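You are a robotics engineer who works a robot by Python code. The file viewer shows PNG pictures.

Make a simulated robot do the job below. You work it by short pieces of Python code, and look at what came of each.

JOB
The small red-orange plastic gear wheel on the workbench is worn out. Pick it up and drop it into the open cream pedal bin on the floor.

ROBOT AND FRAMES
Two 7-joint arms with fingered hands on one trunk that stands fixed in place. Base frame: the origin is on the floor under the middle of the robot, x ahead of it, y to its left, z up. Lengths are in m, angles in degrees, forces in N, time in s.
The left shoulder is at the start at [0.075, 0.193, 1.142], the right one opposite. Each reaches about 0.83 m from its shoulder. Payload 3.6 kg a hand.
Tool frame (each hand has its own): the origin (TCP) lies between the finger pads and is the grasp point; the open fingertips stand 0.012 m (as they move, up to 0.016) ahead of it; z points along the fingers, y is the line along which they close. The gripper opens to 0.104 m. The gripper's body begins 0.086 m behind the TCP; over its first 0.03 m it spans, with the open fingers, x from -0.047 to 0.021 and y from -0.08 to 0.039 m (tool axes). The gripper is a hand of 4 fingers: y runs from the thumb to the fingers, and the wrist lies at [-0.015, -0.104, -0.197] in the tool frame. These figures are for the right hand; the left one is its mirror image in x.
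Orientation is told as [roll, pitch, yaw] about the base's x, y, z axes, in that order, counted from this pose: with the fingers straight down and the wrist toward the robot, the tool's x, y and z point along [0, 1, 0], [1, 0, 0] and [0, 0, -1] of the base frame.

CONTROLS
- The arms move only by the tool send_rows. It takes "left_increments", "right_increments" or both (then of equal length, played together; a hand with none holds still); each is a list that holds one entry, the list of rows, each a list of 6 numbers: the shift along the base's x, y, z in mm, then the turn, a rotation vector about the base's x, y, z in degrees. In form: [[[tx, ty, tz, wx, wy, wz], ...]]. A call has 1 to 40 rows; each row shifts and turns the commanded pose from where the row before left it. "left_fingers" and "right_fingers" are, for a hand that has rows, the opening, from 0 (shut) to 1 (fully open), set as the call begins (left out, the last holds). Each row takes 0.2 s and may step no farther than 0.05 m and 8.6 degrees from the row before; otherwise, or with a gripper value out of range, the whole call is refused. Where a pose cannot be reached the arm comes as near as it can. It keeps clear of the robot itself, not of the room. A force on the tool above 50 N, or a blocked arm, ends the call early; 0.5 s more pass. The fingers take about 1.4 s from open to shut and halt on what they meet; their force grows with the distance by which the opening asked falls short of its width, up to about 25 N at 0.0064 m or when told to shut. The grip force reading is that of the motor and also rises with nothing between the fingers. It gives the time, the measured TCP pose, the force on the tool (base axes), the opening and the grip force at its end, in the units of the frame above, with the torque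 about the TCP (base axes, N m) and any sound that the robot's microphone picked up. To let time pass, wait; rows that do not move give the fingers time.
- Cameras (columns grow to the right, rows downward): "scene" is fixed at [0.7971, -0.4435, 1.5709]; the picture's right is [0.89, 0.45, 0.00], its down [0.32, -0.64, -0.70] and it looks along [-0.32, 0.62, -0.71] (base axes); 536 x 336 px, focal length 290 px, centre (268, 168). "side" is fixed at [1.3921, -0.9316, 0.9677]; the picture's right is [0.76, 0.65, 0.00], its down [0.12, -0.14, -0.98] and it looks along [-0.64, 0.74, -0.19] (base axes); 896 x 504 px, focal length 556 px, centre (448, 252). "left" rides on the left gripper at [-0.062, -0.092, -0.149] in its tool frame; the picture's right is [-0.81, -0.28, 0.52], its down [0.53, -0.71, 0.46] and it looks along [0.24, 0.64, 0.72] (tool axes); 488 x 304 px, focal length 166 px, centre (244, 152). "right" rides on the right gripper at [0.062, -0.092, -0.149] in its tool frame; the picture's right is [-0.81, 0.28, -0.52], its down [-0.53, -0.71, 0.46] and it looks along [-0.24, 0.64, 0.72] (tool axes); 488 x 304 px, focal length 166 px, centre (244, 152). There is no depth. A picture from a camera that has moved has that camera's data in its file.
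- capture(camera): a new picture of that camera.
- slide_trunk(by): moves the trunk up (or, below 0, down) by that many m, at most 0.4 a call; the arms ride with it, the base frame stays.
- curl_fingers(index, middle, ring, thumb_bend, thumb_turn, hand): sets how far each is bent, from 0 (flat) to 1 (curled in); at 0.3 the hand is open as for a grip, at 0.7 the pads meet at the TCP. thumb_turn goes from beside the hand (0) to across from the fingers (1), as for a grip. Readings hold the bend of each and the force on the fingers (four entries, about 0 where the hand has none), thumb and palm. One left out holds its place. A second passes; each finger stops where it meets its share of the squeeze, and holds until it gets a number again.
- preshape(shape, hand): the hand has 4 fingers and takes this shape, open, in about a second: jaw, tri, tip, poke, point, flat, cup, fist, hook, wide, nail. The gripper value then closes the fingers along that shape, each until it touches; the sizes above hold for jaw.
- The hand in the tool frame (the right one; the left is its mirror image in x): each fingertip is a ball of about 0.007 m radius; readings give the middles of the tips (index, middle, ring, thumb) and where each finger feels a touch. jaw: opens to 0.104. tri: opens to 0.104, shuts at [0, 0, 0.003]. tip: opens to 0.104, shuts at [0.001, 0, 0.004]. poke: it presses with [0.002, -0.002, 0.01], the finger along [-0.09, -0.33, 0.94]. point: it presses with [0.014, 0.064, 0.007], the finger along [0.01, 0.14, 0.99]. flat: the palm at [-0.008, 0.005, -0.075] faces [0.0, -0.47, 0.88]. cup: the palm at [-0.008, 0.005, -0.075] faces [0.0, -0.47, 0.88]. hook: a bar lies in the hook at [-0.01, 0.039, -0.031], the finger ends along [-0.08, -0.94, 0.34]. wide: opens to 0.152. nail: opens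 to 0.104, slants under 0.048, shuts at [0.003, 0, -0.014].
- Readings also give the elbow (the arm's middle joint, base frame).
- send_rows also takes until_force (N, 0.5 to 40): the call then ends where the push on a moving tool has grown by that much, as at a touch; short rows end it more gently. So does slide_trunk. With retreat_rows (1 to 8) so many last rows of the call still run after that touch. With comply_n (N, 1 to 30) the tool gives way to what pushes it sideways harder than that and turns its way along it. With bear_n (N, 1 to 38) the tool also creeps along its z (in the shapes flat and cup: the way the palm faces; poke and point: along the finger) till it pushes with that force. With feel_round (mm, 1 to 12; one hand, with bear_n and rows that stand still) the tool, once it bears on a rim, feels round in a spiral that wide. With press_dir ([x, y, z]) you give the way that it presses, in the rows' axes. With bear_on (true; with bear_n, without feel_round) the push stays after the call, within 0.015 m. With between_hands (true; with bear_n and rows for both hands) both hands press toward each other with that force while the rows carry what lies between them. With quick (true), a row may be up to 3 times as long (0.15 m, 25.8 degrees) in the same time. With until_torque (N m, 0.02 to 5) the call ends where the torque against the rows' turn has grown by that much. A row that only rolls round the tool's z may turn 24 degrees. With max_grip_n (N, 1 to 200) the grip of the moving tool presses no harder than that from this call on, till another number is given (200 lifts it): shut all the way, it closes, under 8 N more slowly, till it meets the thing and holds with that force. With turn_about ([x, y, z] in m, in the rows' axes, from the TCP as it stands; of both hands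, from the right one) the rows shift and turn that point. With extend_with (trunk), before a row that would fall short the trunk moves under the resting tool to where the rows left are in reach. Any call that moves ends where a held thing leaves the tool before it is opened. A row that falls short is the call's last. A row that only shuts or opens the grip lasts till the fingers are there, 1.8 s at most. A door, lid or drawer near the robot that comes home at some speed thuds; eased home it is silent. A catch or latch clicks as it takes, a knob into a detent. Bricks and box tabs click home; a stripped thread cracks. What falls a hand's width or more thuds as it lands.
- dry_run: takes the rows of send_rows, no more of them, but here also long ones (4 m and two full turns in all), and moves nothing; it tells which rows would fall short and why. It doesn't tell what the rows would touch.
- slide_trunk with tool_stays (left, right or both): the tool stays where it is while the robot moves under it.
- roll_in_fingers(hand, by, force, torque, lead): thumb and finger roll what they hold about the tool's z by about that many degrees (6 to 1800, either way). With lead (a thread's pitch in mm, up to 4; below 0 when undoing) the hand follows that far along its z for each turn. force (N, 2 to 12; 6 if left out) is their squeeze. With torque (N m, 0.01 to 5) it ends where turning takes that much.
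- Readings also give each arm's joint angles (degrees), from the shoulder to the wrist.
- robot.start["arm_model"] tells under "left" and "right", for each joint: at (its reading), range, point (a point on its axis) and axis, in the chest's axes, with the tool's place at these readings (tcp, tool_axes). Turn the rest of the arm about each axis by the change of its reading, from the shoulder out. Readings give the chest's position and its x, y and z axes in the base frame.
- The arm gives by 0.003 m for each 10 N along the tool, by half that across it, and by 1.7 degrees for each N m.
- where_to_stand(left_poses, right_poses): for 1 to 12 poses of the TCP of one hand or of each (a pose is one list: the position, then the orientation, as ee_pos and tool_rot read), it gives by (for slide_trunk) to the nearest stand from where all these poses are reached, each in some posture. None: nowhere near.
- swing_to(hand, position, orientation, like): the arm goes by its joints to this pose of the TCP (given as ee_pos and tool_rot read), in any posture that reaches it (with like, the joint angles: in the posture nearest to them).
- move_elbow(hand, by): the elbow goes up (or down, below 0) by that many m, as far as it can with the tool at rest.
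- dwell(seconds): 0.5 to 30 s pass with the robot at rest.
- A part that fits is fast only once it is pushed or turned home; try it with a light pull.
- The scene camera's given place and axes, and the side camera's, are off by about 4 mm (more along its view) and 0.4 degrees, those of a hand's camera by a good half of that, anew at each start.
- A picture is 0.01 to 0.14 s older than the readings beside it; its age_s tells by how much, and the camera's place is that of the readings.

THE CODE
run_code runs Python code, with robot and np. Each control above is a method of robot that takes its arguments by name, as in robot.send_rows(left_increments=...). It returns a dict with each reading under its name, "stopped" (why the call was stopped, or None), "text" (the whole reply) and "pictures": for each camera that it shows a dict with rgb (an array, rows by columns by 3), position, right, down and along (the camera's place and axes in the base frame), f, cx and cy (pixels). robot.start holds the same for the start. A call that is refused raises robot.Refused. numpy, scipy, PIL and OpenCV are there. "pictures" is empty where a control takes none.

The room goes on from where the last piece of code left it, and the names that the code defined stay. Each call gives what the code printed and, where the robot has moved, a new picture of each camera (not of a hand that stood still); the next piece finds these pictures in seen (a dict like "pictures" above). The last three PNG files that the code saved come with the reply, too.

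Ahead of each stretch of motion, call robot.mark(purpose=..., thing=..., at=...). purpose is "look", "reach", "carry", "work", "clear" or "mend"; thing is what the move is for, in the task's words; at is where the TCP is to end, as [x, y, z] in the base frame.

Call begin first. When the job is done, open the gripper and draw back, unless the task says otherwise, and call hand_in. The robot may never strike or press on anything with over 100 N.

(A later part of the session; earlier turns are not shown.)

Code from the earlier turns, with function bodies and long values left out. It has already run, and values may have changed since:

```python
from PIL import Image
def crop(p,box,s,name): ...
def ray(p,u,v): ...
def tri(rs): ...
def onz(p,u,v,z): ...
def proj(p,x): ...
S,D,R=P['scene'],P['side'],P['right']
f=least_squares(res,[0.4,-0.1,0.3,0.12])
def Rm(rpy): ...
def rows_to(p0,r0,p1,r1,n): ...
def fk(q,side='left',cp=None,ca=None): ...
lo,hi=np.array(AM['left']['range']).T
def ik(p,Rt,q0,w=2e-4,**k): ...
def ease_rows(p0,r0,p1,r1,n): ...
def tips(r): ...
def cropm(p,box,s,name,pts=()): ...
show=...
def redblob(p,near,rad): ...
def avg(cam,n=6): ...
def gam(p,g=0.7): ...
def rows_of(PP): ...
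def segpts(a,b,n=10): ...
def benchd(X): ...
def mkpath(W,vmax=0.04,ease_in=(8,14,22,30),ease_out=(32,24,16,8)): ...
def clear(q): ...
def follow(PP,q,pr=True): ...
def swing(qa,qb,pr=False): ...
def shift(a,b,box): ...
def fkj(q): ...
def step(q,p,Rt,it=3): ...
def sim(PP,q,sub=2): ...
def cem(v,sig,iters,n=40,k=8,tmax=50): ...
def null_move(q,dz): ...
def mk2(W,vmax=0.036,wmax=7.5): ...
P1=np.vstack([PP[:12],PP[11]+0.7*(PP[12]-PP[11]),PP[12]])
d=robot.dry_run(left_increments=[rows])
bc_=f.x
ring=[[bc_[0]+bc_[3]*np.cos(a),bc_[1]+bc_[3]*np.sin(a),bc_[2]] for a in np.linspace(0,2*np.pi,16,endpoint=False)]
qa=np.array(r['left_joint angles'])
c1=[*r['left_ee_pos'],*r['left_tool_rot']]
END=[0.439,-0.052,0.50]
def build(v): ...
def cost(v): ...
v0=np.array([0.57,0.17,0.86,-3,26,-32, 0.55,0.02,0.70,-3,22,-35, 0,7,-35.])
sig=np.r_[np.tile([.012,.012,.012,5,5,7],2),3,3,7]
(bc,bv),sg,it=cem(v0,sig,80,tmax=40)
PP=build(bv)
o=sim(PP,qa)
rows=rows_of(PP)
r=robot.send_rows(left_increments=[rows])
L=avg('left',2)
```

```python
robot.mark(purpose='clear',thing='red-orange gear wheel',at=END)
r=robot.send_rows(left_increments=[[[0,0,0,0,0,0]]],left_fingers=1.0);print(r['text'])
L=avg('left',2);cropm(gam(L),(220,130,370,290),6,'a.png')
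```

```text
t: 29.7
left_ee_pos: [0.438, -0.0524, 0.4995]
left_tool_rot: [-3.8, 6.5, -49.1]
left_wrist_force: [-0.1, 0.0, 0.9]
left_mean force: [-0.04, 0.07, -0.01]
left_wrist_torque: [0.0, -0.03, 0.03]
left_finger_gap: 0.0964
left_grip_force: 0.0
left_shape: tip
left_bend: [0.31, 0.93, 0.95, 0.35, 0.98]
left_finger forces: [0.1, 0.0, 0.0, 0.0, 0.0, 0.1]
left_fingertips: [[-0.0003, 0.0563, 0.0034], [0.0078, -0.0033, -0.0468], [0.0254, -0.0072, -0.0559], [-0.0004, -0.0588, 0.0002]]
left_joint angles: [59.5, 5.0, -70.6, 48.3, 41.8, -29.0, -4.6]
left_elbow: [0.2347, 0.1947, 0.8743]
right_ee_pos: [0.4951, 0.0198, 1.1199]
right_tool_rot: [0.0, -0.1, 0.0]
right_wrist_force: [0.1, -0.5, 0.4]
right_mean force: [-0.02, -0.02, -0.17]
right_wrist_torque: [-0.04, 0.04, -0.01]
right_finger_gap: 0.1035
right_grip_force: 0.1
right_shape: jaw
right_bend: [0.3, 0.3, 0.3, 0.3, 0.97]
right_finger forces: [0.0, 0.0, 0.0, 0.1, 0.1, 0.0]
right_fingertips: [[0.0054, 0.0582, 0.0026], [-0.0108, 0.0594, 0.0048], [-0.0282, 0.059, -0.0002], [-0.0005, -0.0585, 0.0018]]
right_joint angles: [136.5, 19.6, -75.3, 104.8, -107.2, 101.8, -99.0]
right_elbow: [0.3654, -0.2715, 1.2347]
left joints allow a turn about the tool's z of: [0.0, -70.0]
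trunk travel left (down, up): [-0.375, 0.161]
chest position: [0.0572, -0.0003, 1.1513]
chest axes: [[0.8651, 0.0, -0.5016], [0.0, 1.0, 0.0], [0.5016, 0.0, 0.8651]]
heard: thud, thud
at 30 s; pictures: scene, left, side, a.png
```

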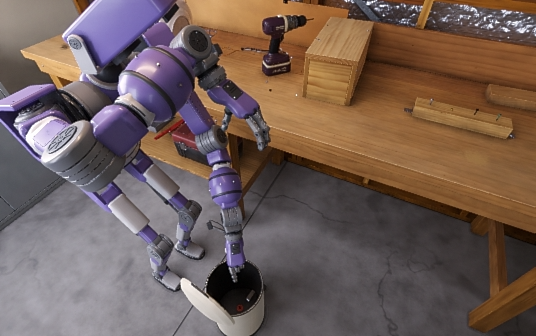

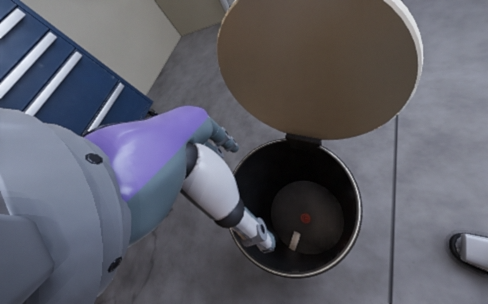

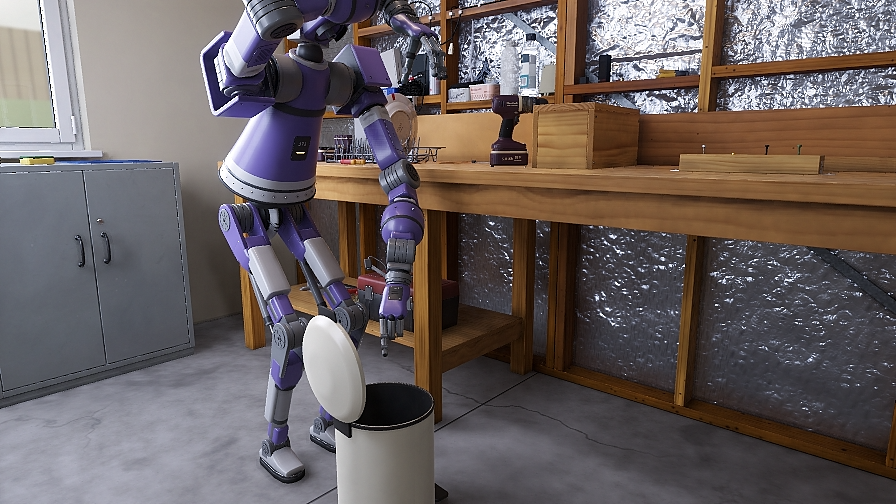

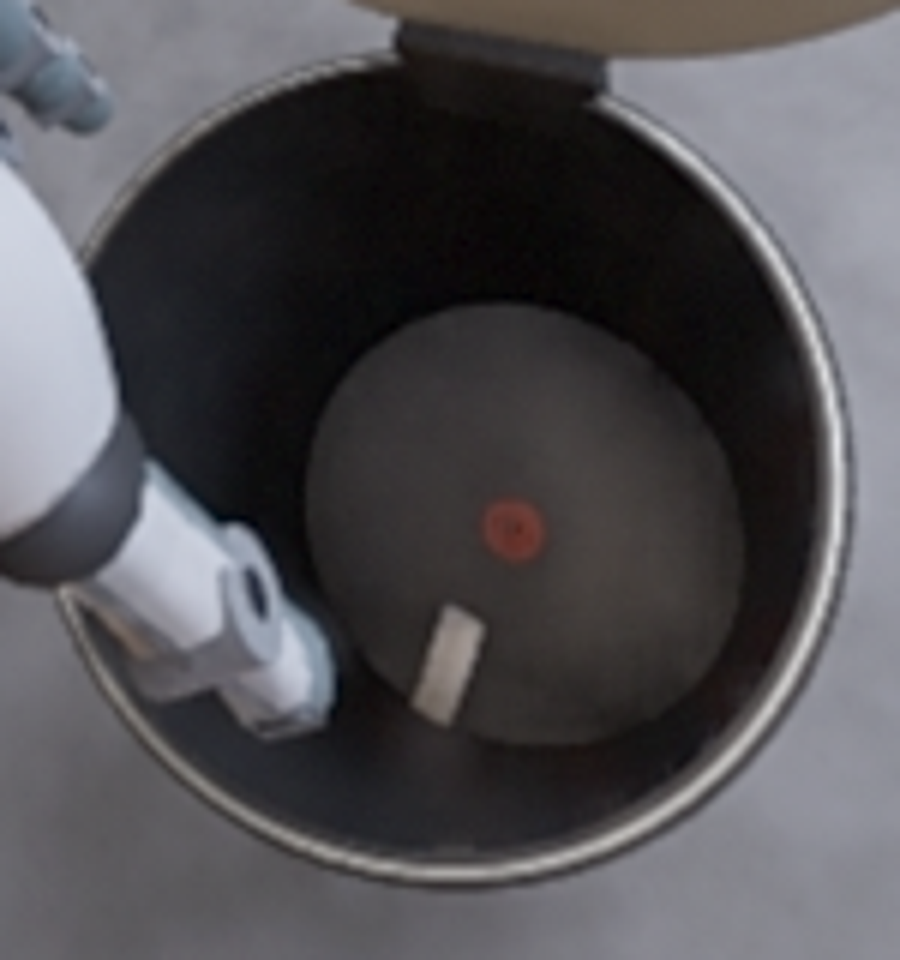

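```python
qa=np.array(r['left_joint angles']);c1=[*r['left_ee_pos'],*r['left_tool_rot']]
UP=[0.53,0.01,0.68,-8,22,-48]
PP=np.array(c1)+np.outer(np.r_[0,np.cumsum([.05,.12,.18,.2,.18,.14,.09,.04])],np.array(UP)-c1)
o=sim(PP,qa);print(o[:,7:].round(3))
rows=rows_of(PP);d=robot.dry_run(left_increments=[rows]);print(d['text'])
if 'every row is in reach' in d['text'] and o[:,10].min()>0.115:
    robot.mark(purpose='clear',thing='cream pedal bin',at=UP[:3])
    r=robot.send_rows(left_increments=[rows]);show(r)
    L=avg('left',2);cropm(gam(L),(220,120,380,290),5,'a.png')
    S3=avg('scene',3)
    im=Image.new('RGB',(1072,1344));im.paste(Image.fromarray(S['rgb']).resize((1072,672),Image.BICUBIC),(0,0));im.paste(Image.fromarray(S3['rgb']).resize((1072,672),Image.BICUBIC),(0,672));im.save('b.png')
```

```text
[[0.237 0.191 0.875 0.144 0.307 0.343]
 [0.24  0.196 0.877 0.139 0.306 0.343]
 [0.249 0.208 0.884 0.127 0.302 0.336]
 [0.264 0.221 0.896 0.114 0.297 0.315]
 [0.282 0.229 0.911 0.106 0.291 0.286]
 [0.297 0.232 0.927 0.106 0.286 0.261]
 [0.31  0.232 0.941 0.11  0.282 0.243]
 [0.317 0.231 0.95  0.114 0.28  0.232]
 [0.321 0.231 0.954 0.117 0.278 0.225]]
every row is in reach
left fingertips at the last pose, as now bent (base frame): [[0.564, -0.029, 0.656], [0.55, 0.009, 0.724], [0.563, 0.022, 0.731], [0.493, 0.051, 0.702]]
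at 32 s; pictures: scene, side
```

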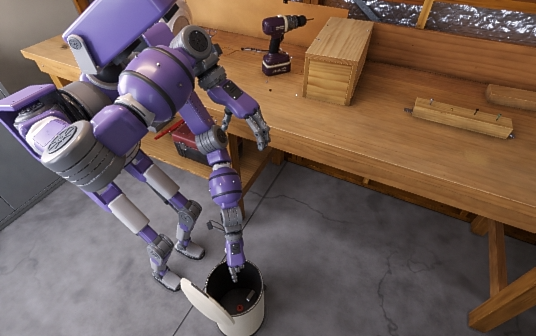

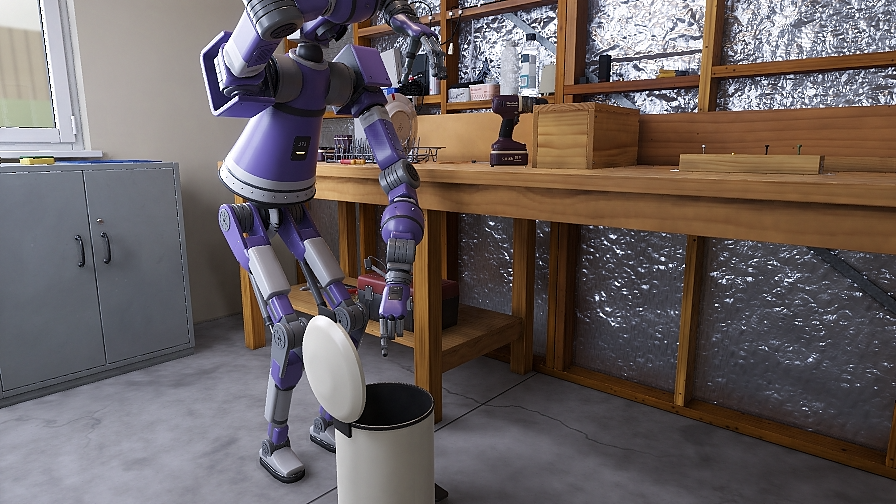

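```python
UP=[0.565,-0.02,0.67,-6,22,-48]
PP=np.array(c1)+np.outer(np.r_[0,np.cumsum([.05,.12,.18,.2,.18,.14,.09,.04])],np.array(UP)-c1)
o=sim(PP,qa);print(o[:,7:].round(3))
rows=rows_of(PP);d=robot.dry_run(left_increments=[rows]);print(d['text'])
if 'every row is in reach' in d['text'] and o[:,10].min()>0.115:
    robot.mark(purpose='clear',thing='cream pedal bin',at=UP[:3])
    r=robot.send_rows(left_increments=[rows]);show(r)
    L=avg('left',2);cropm(gam(L),(220,120,380,290),5,'a.png')
    S3=avg('scene',3)
    im=Image.new('RGB',(1072,1344));im.paste(Image.fromarray(S['rgb']).resize((1072,672),Image.BICUBIC),(0,0));im.paste(Image.fromarray(S3['rgb']).resize((1072,672),Image.BICUBIC),(0,672));im.save('b.png')
```

```text
[[0.237 0.191 0.875 0.144 0.307 0.343]
 [0.241 0.193 0.878 0.142 0.308 0.341]
 [0.253 0.198 0.886 0.137 0.308 0.331]
 [0.272 0.2   0.9   0.135 0.309 0.305]
 [0.293 0.196 0.919 0.14  0.311 0.274]
 [0.311 0.188 0.938 0.152 0.312 0.245]
 [0.325 0.177 0.956 0.167 0.313 0.222]
 [0.333 0.167 0.969 0.181 0.313 0.206]
 [0.337 0.161 0.976 0.189 0.313 0.198]]
every row is in reach
left fingertips at the last pose, as now bent (base frame): [[0.599, -0.059, 0.646], [0.584, -0.022, 0.714], [0.596, -0.009, 0.722], [0.528, 0.021, 0.692]]
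stopped None
t 36.2
left_ee_pos [0.5642, -0.0187, 0.671]
left_tool_rot [-6.4, 22.1, -48.1]
left_wrist_force [0.8, 0.3, -0.7]
left_wrist_torque [0.0, -0.01, -0.04]
left_finger_gap 0.0964
left_grip_force 0.0
left_shape tip
left_bend [0.31, 0.93, 0.95, 0.35, 0.97]
left_finger forces [0.1, 0.0, 0.1, 0.1, 0.0, 0.0]
left_fingertips [[-0.0003, 0.0563, 0.0034], [0.0078, -0.0033, -0.0468], [0.0244, -0.0073, -0.0546], [-0.0004, -0.0588, 0.0002]]
left_joint angles [84.6, -0.4, -62.4, 38.9, 56.7, -64.4, -12.8]
left_elbow [0.3355, 0.1662, 0.9726]
left joints allow a turn about the tool's z of [10.0, -70.0]
chest position [0.0573, -0.0003, 1.1513]
at 37 s; pictures: scene, left, side, a.png, b.png
```

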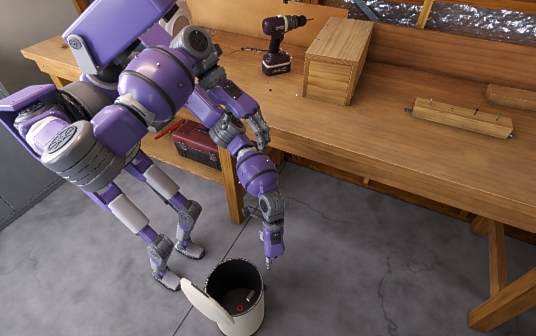

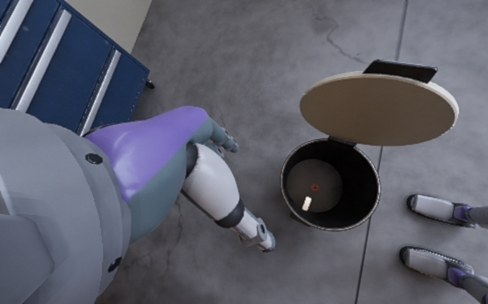

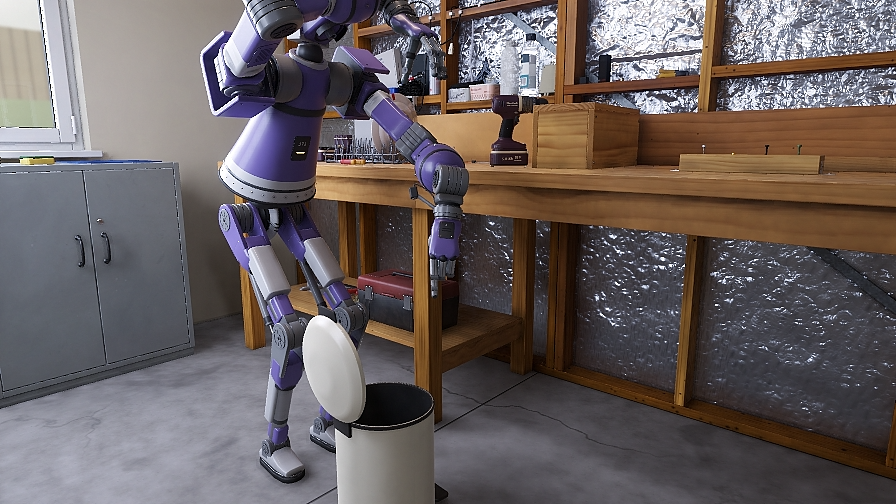

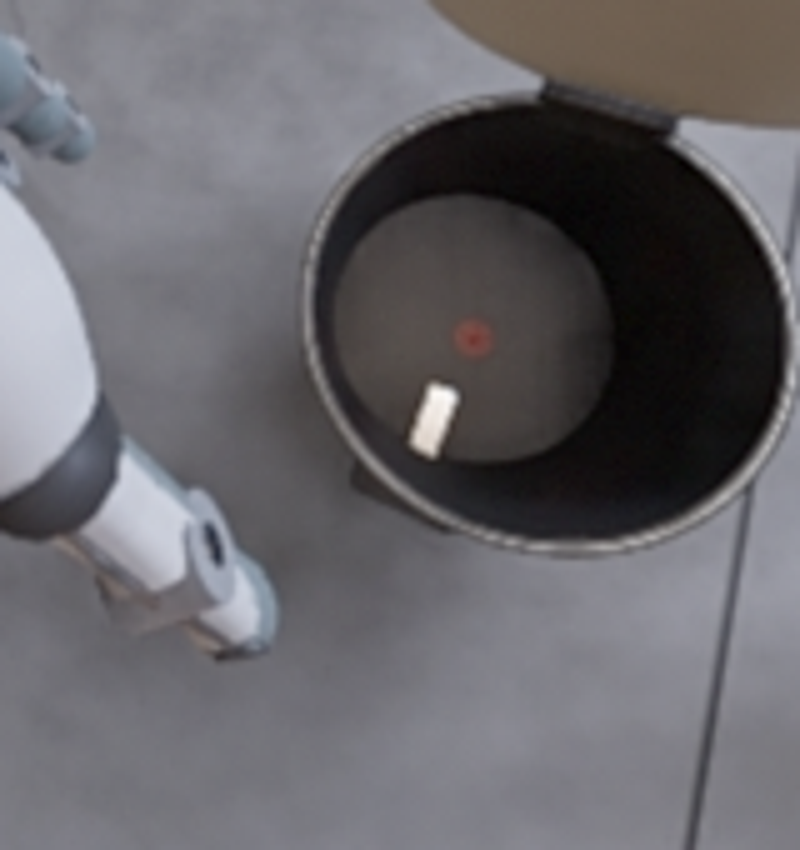

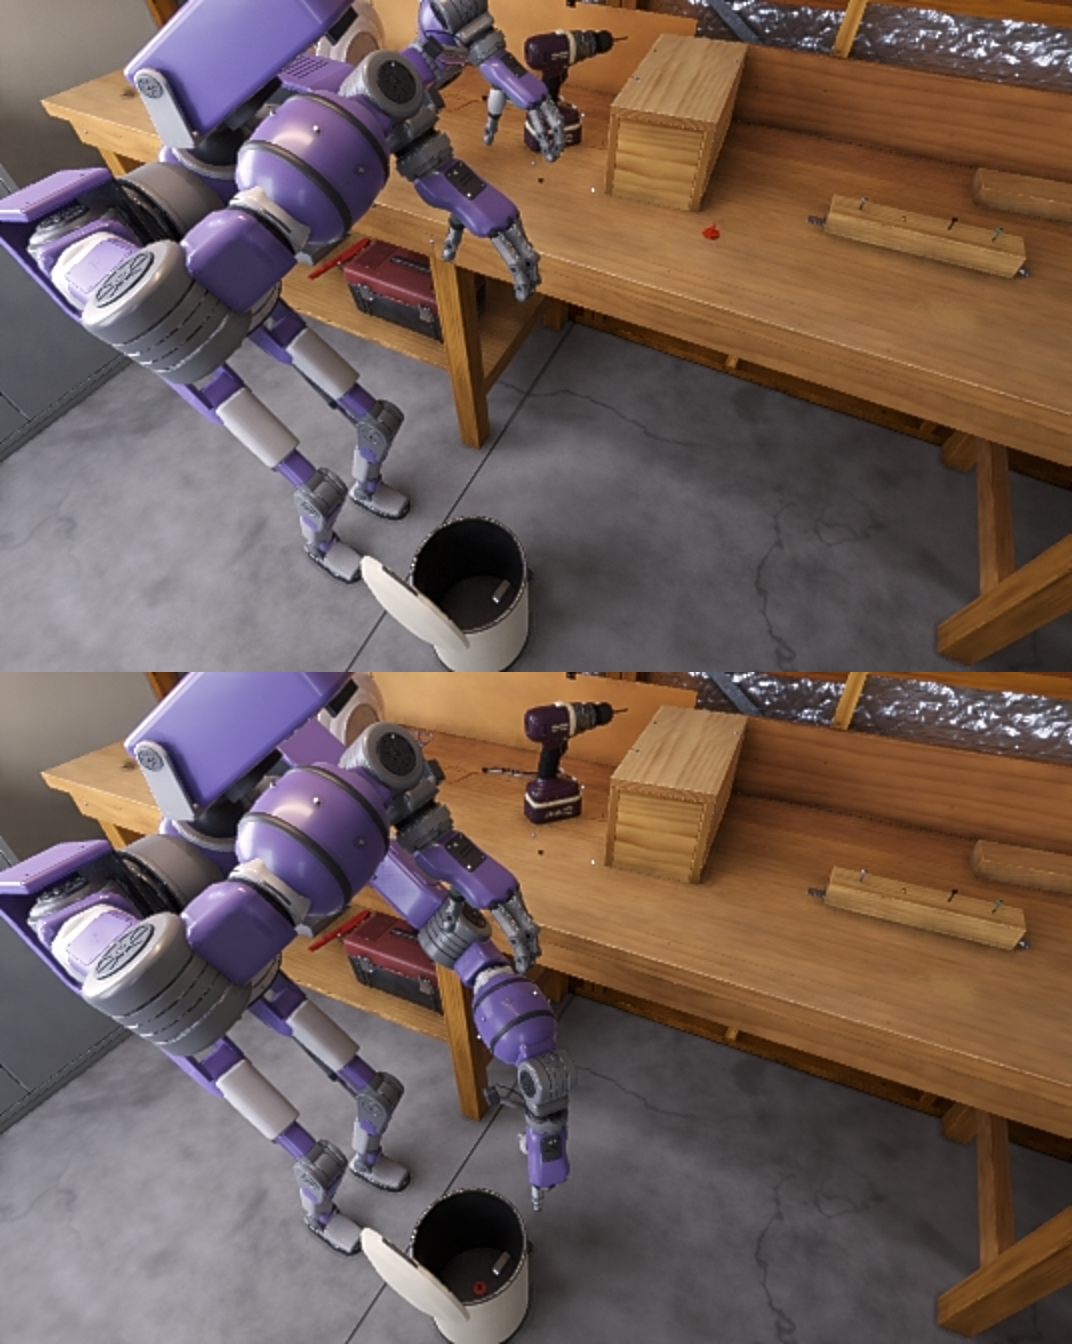

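```python
def redc(p,near,rad):
    a=p['rgb'].astype(float);w=np.clip(a[...,0]-1.35*a[...,1]-4,0,None)
    vv,uu=np.mgrid[:a.shape[0],:a.shape[1]];w=w*(np.hypot(uu-near[0],vv-near[1])<rad)
    return (w*uu).sum()/w.sum()+.5,(w*vv).sum()/w.sum()+.5,w.sum()
L4=avg('left',6);S4=avg('scene',6);R4=avg('right',6)
for a_,b_ in((L,S3),(L4,S4)):
    l,s=redc(a_,(314,188),9),redc(b_,(240,308),7);print(np.round(l,2),np.round(s,2),tri([ray(a_,*l[:2]),ray(b_,*s[:2])]))
cropm(gam(L4,.55),(295,170,335,215),18,'a.png');cropm(gam(S4,.55),(222,285,262,325),18,'b.png');cropm(gam(R4,.6),(120,220,210,304),9,'c.png')
```

```text
[314.81 187.71 742.3 ] [ 239.94  308.12 1212.05] (array([ 0.4393, -0.0539,  0.065 ]), [0.003625001123710287, 0.003625001123710333])
[314.97 187.73 798.25] [ 239.97  308.14 1216.75] (array([ 0.439 , -0.0536,  0.0635]), [0.0037803893892706304, 0.003780389389270553])
at 42 s; pictures: a.png, b.png, c.png
```

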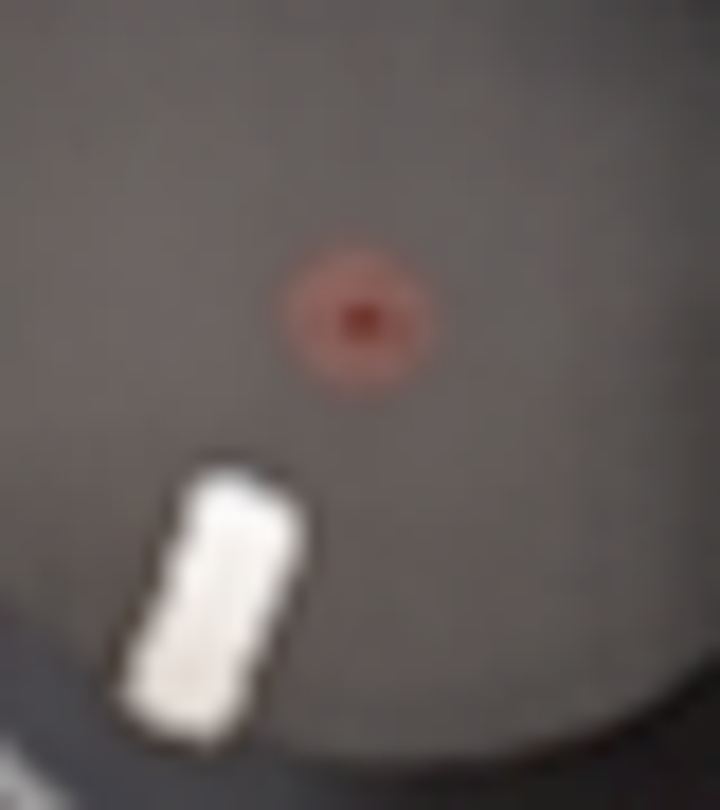

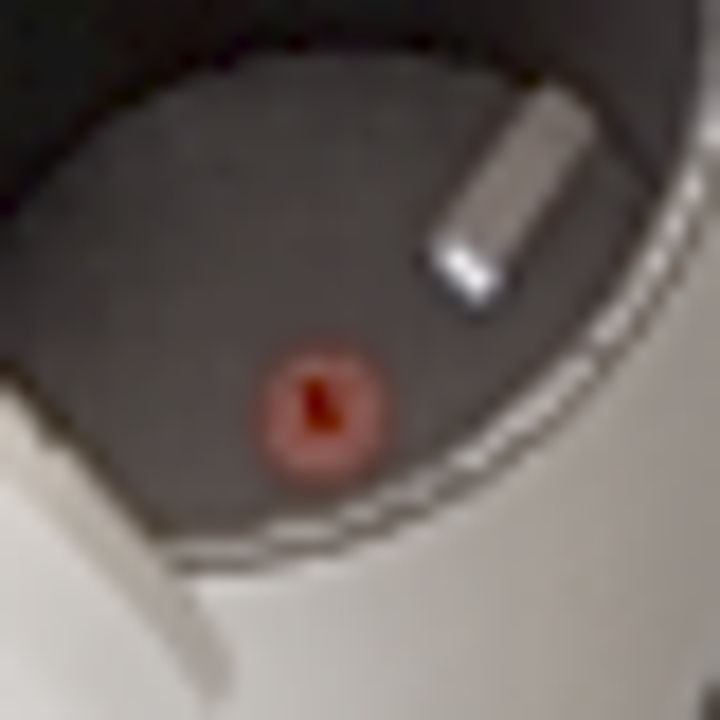

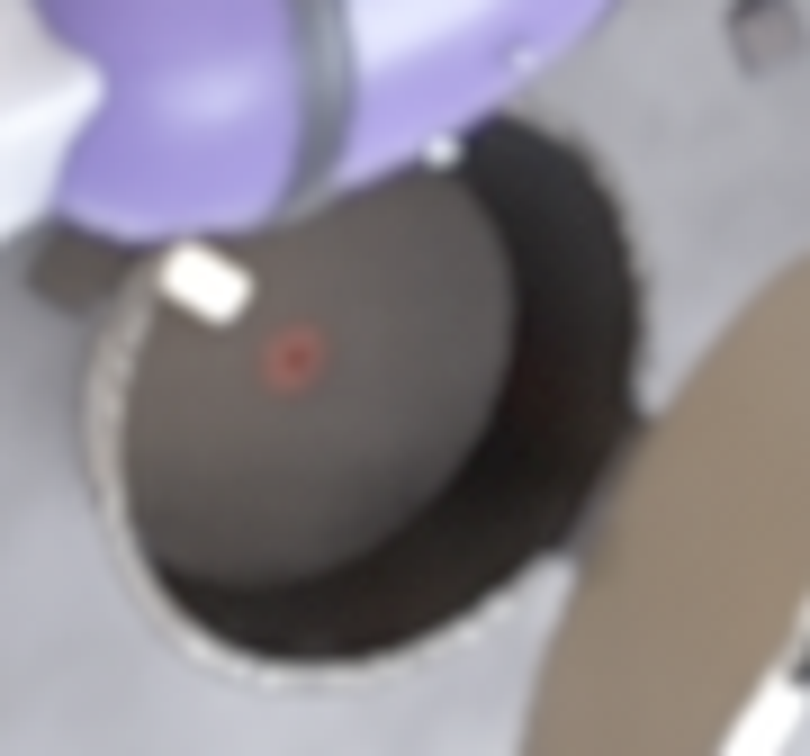

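Request:
hand_in()

```text
Handed in.
```

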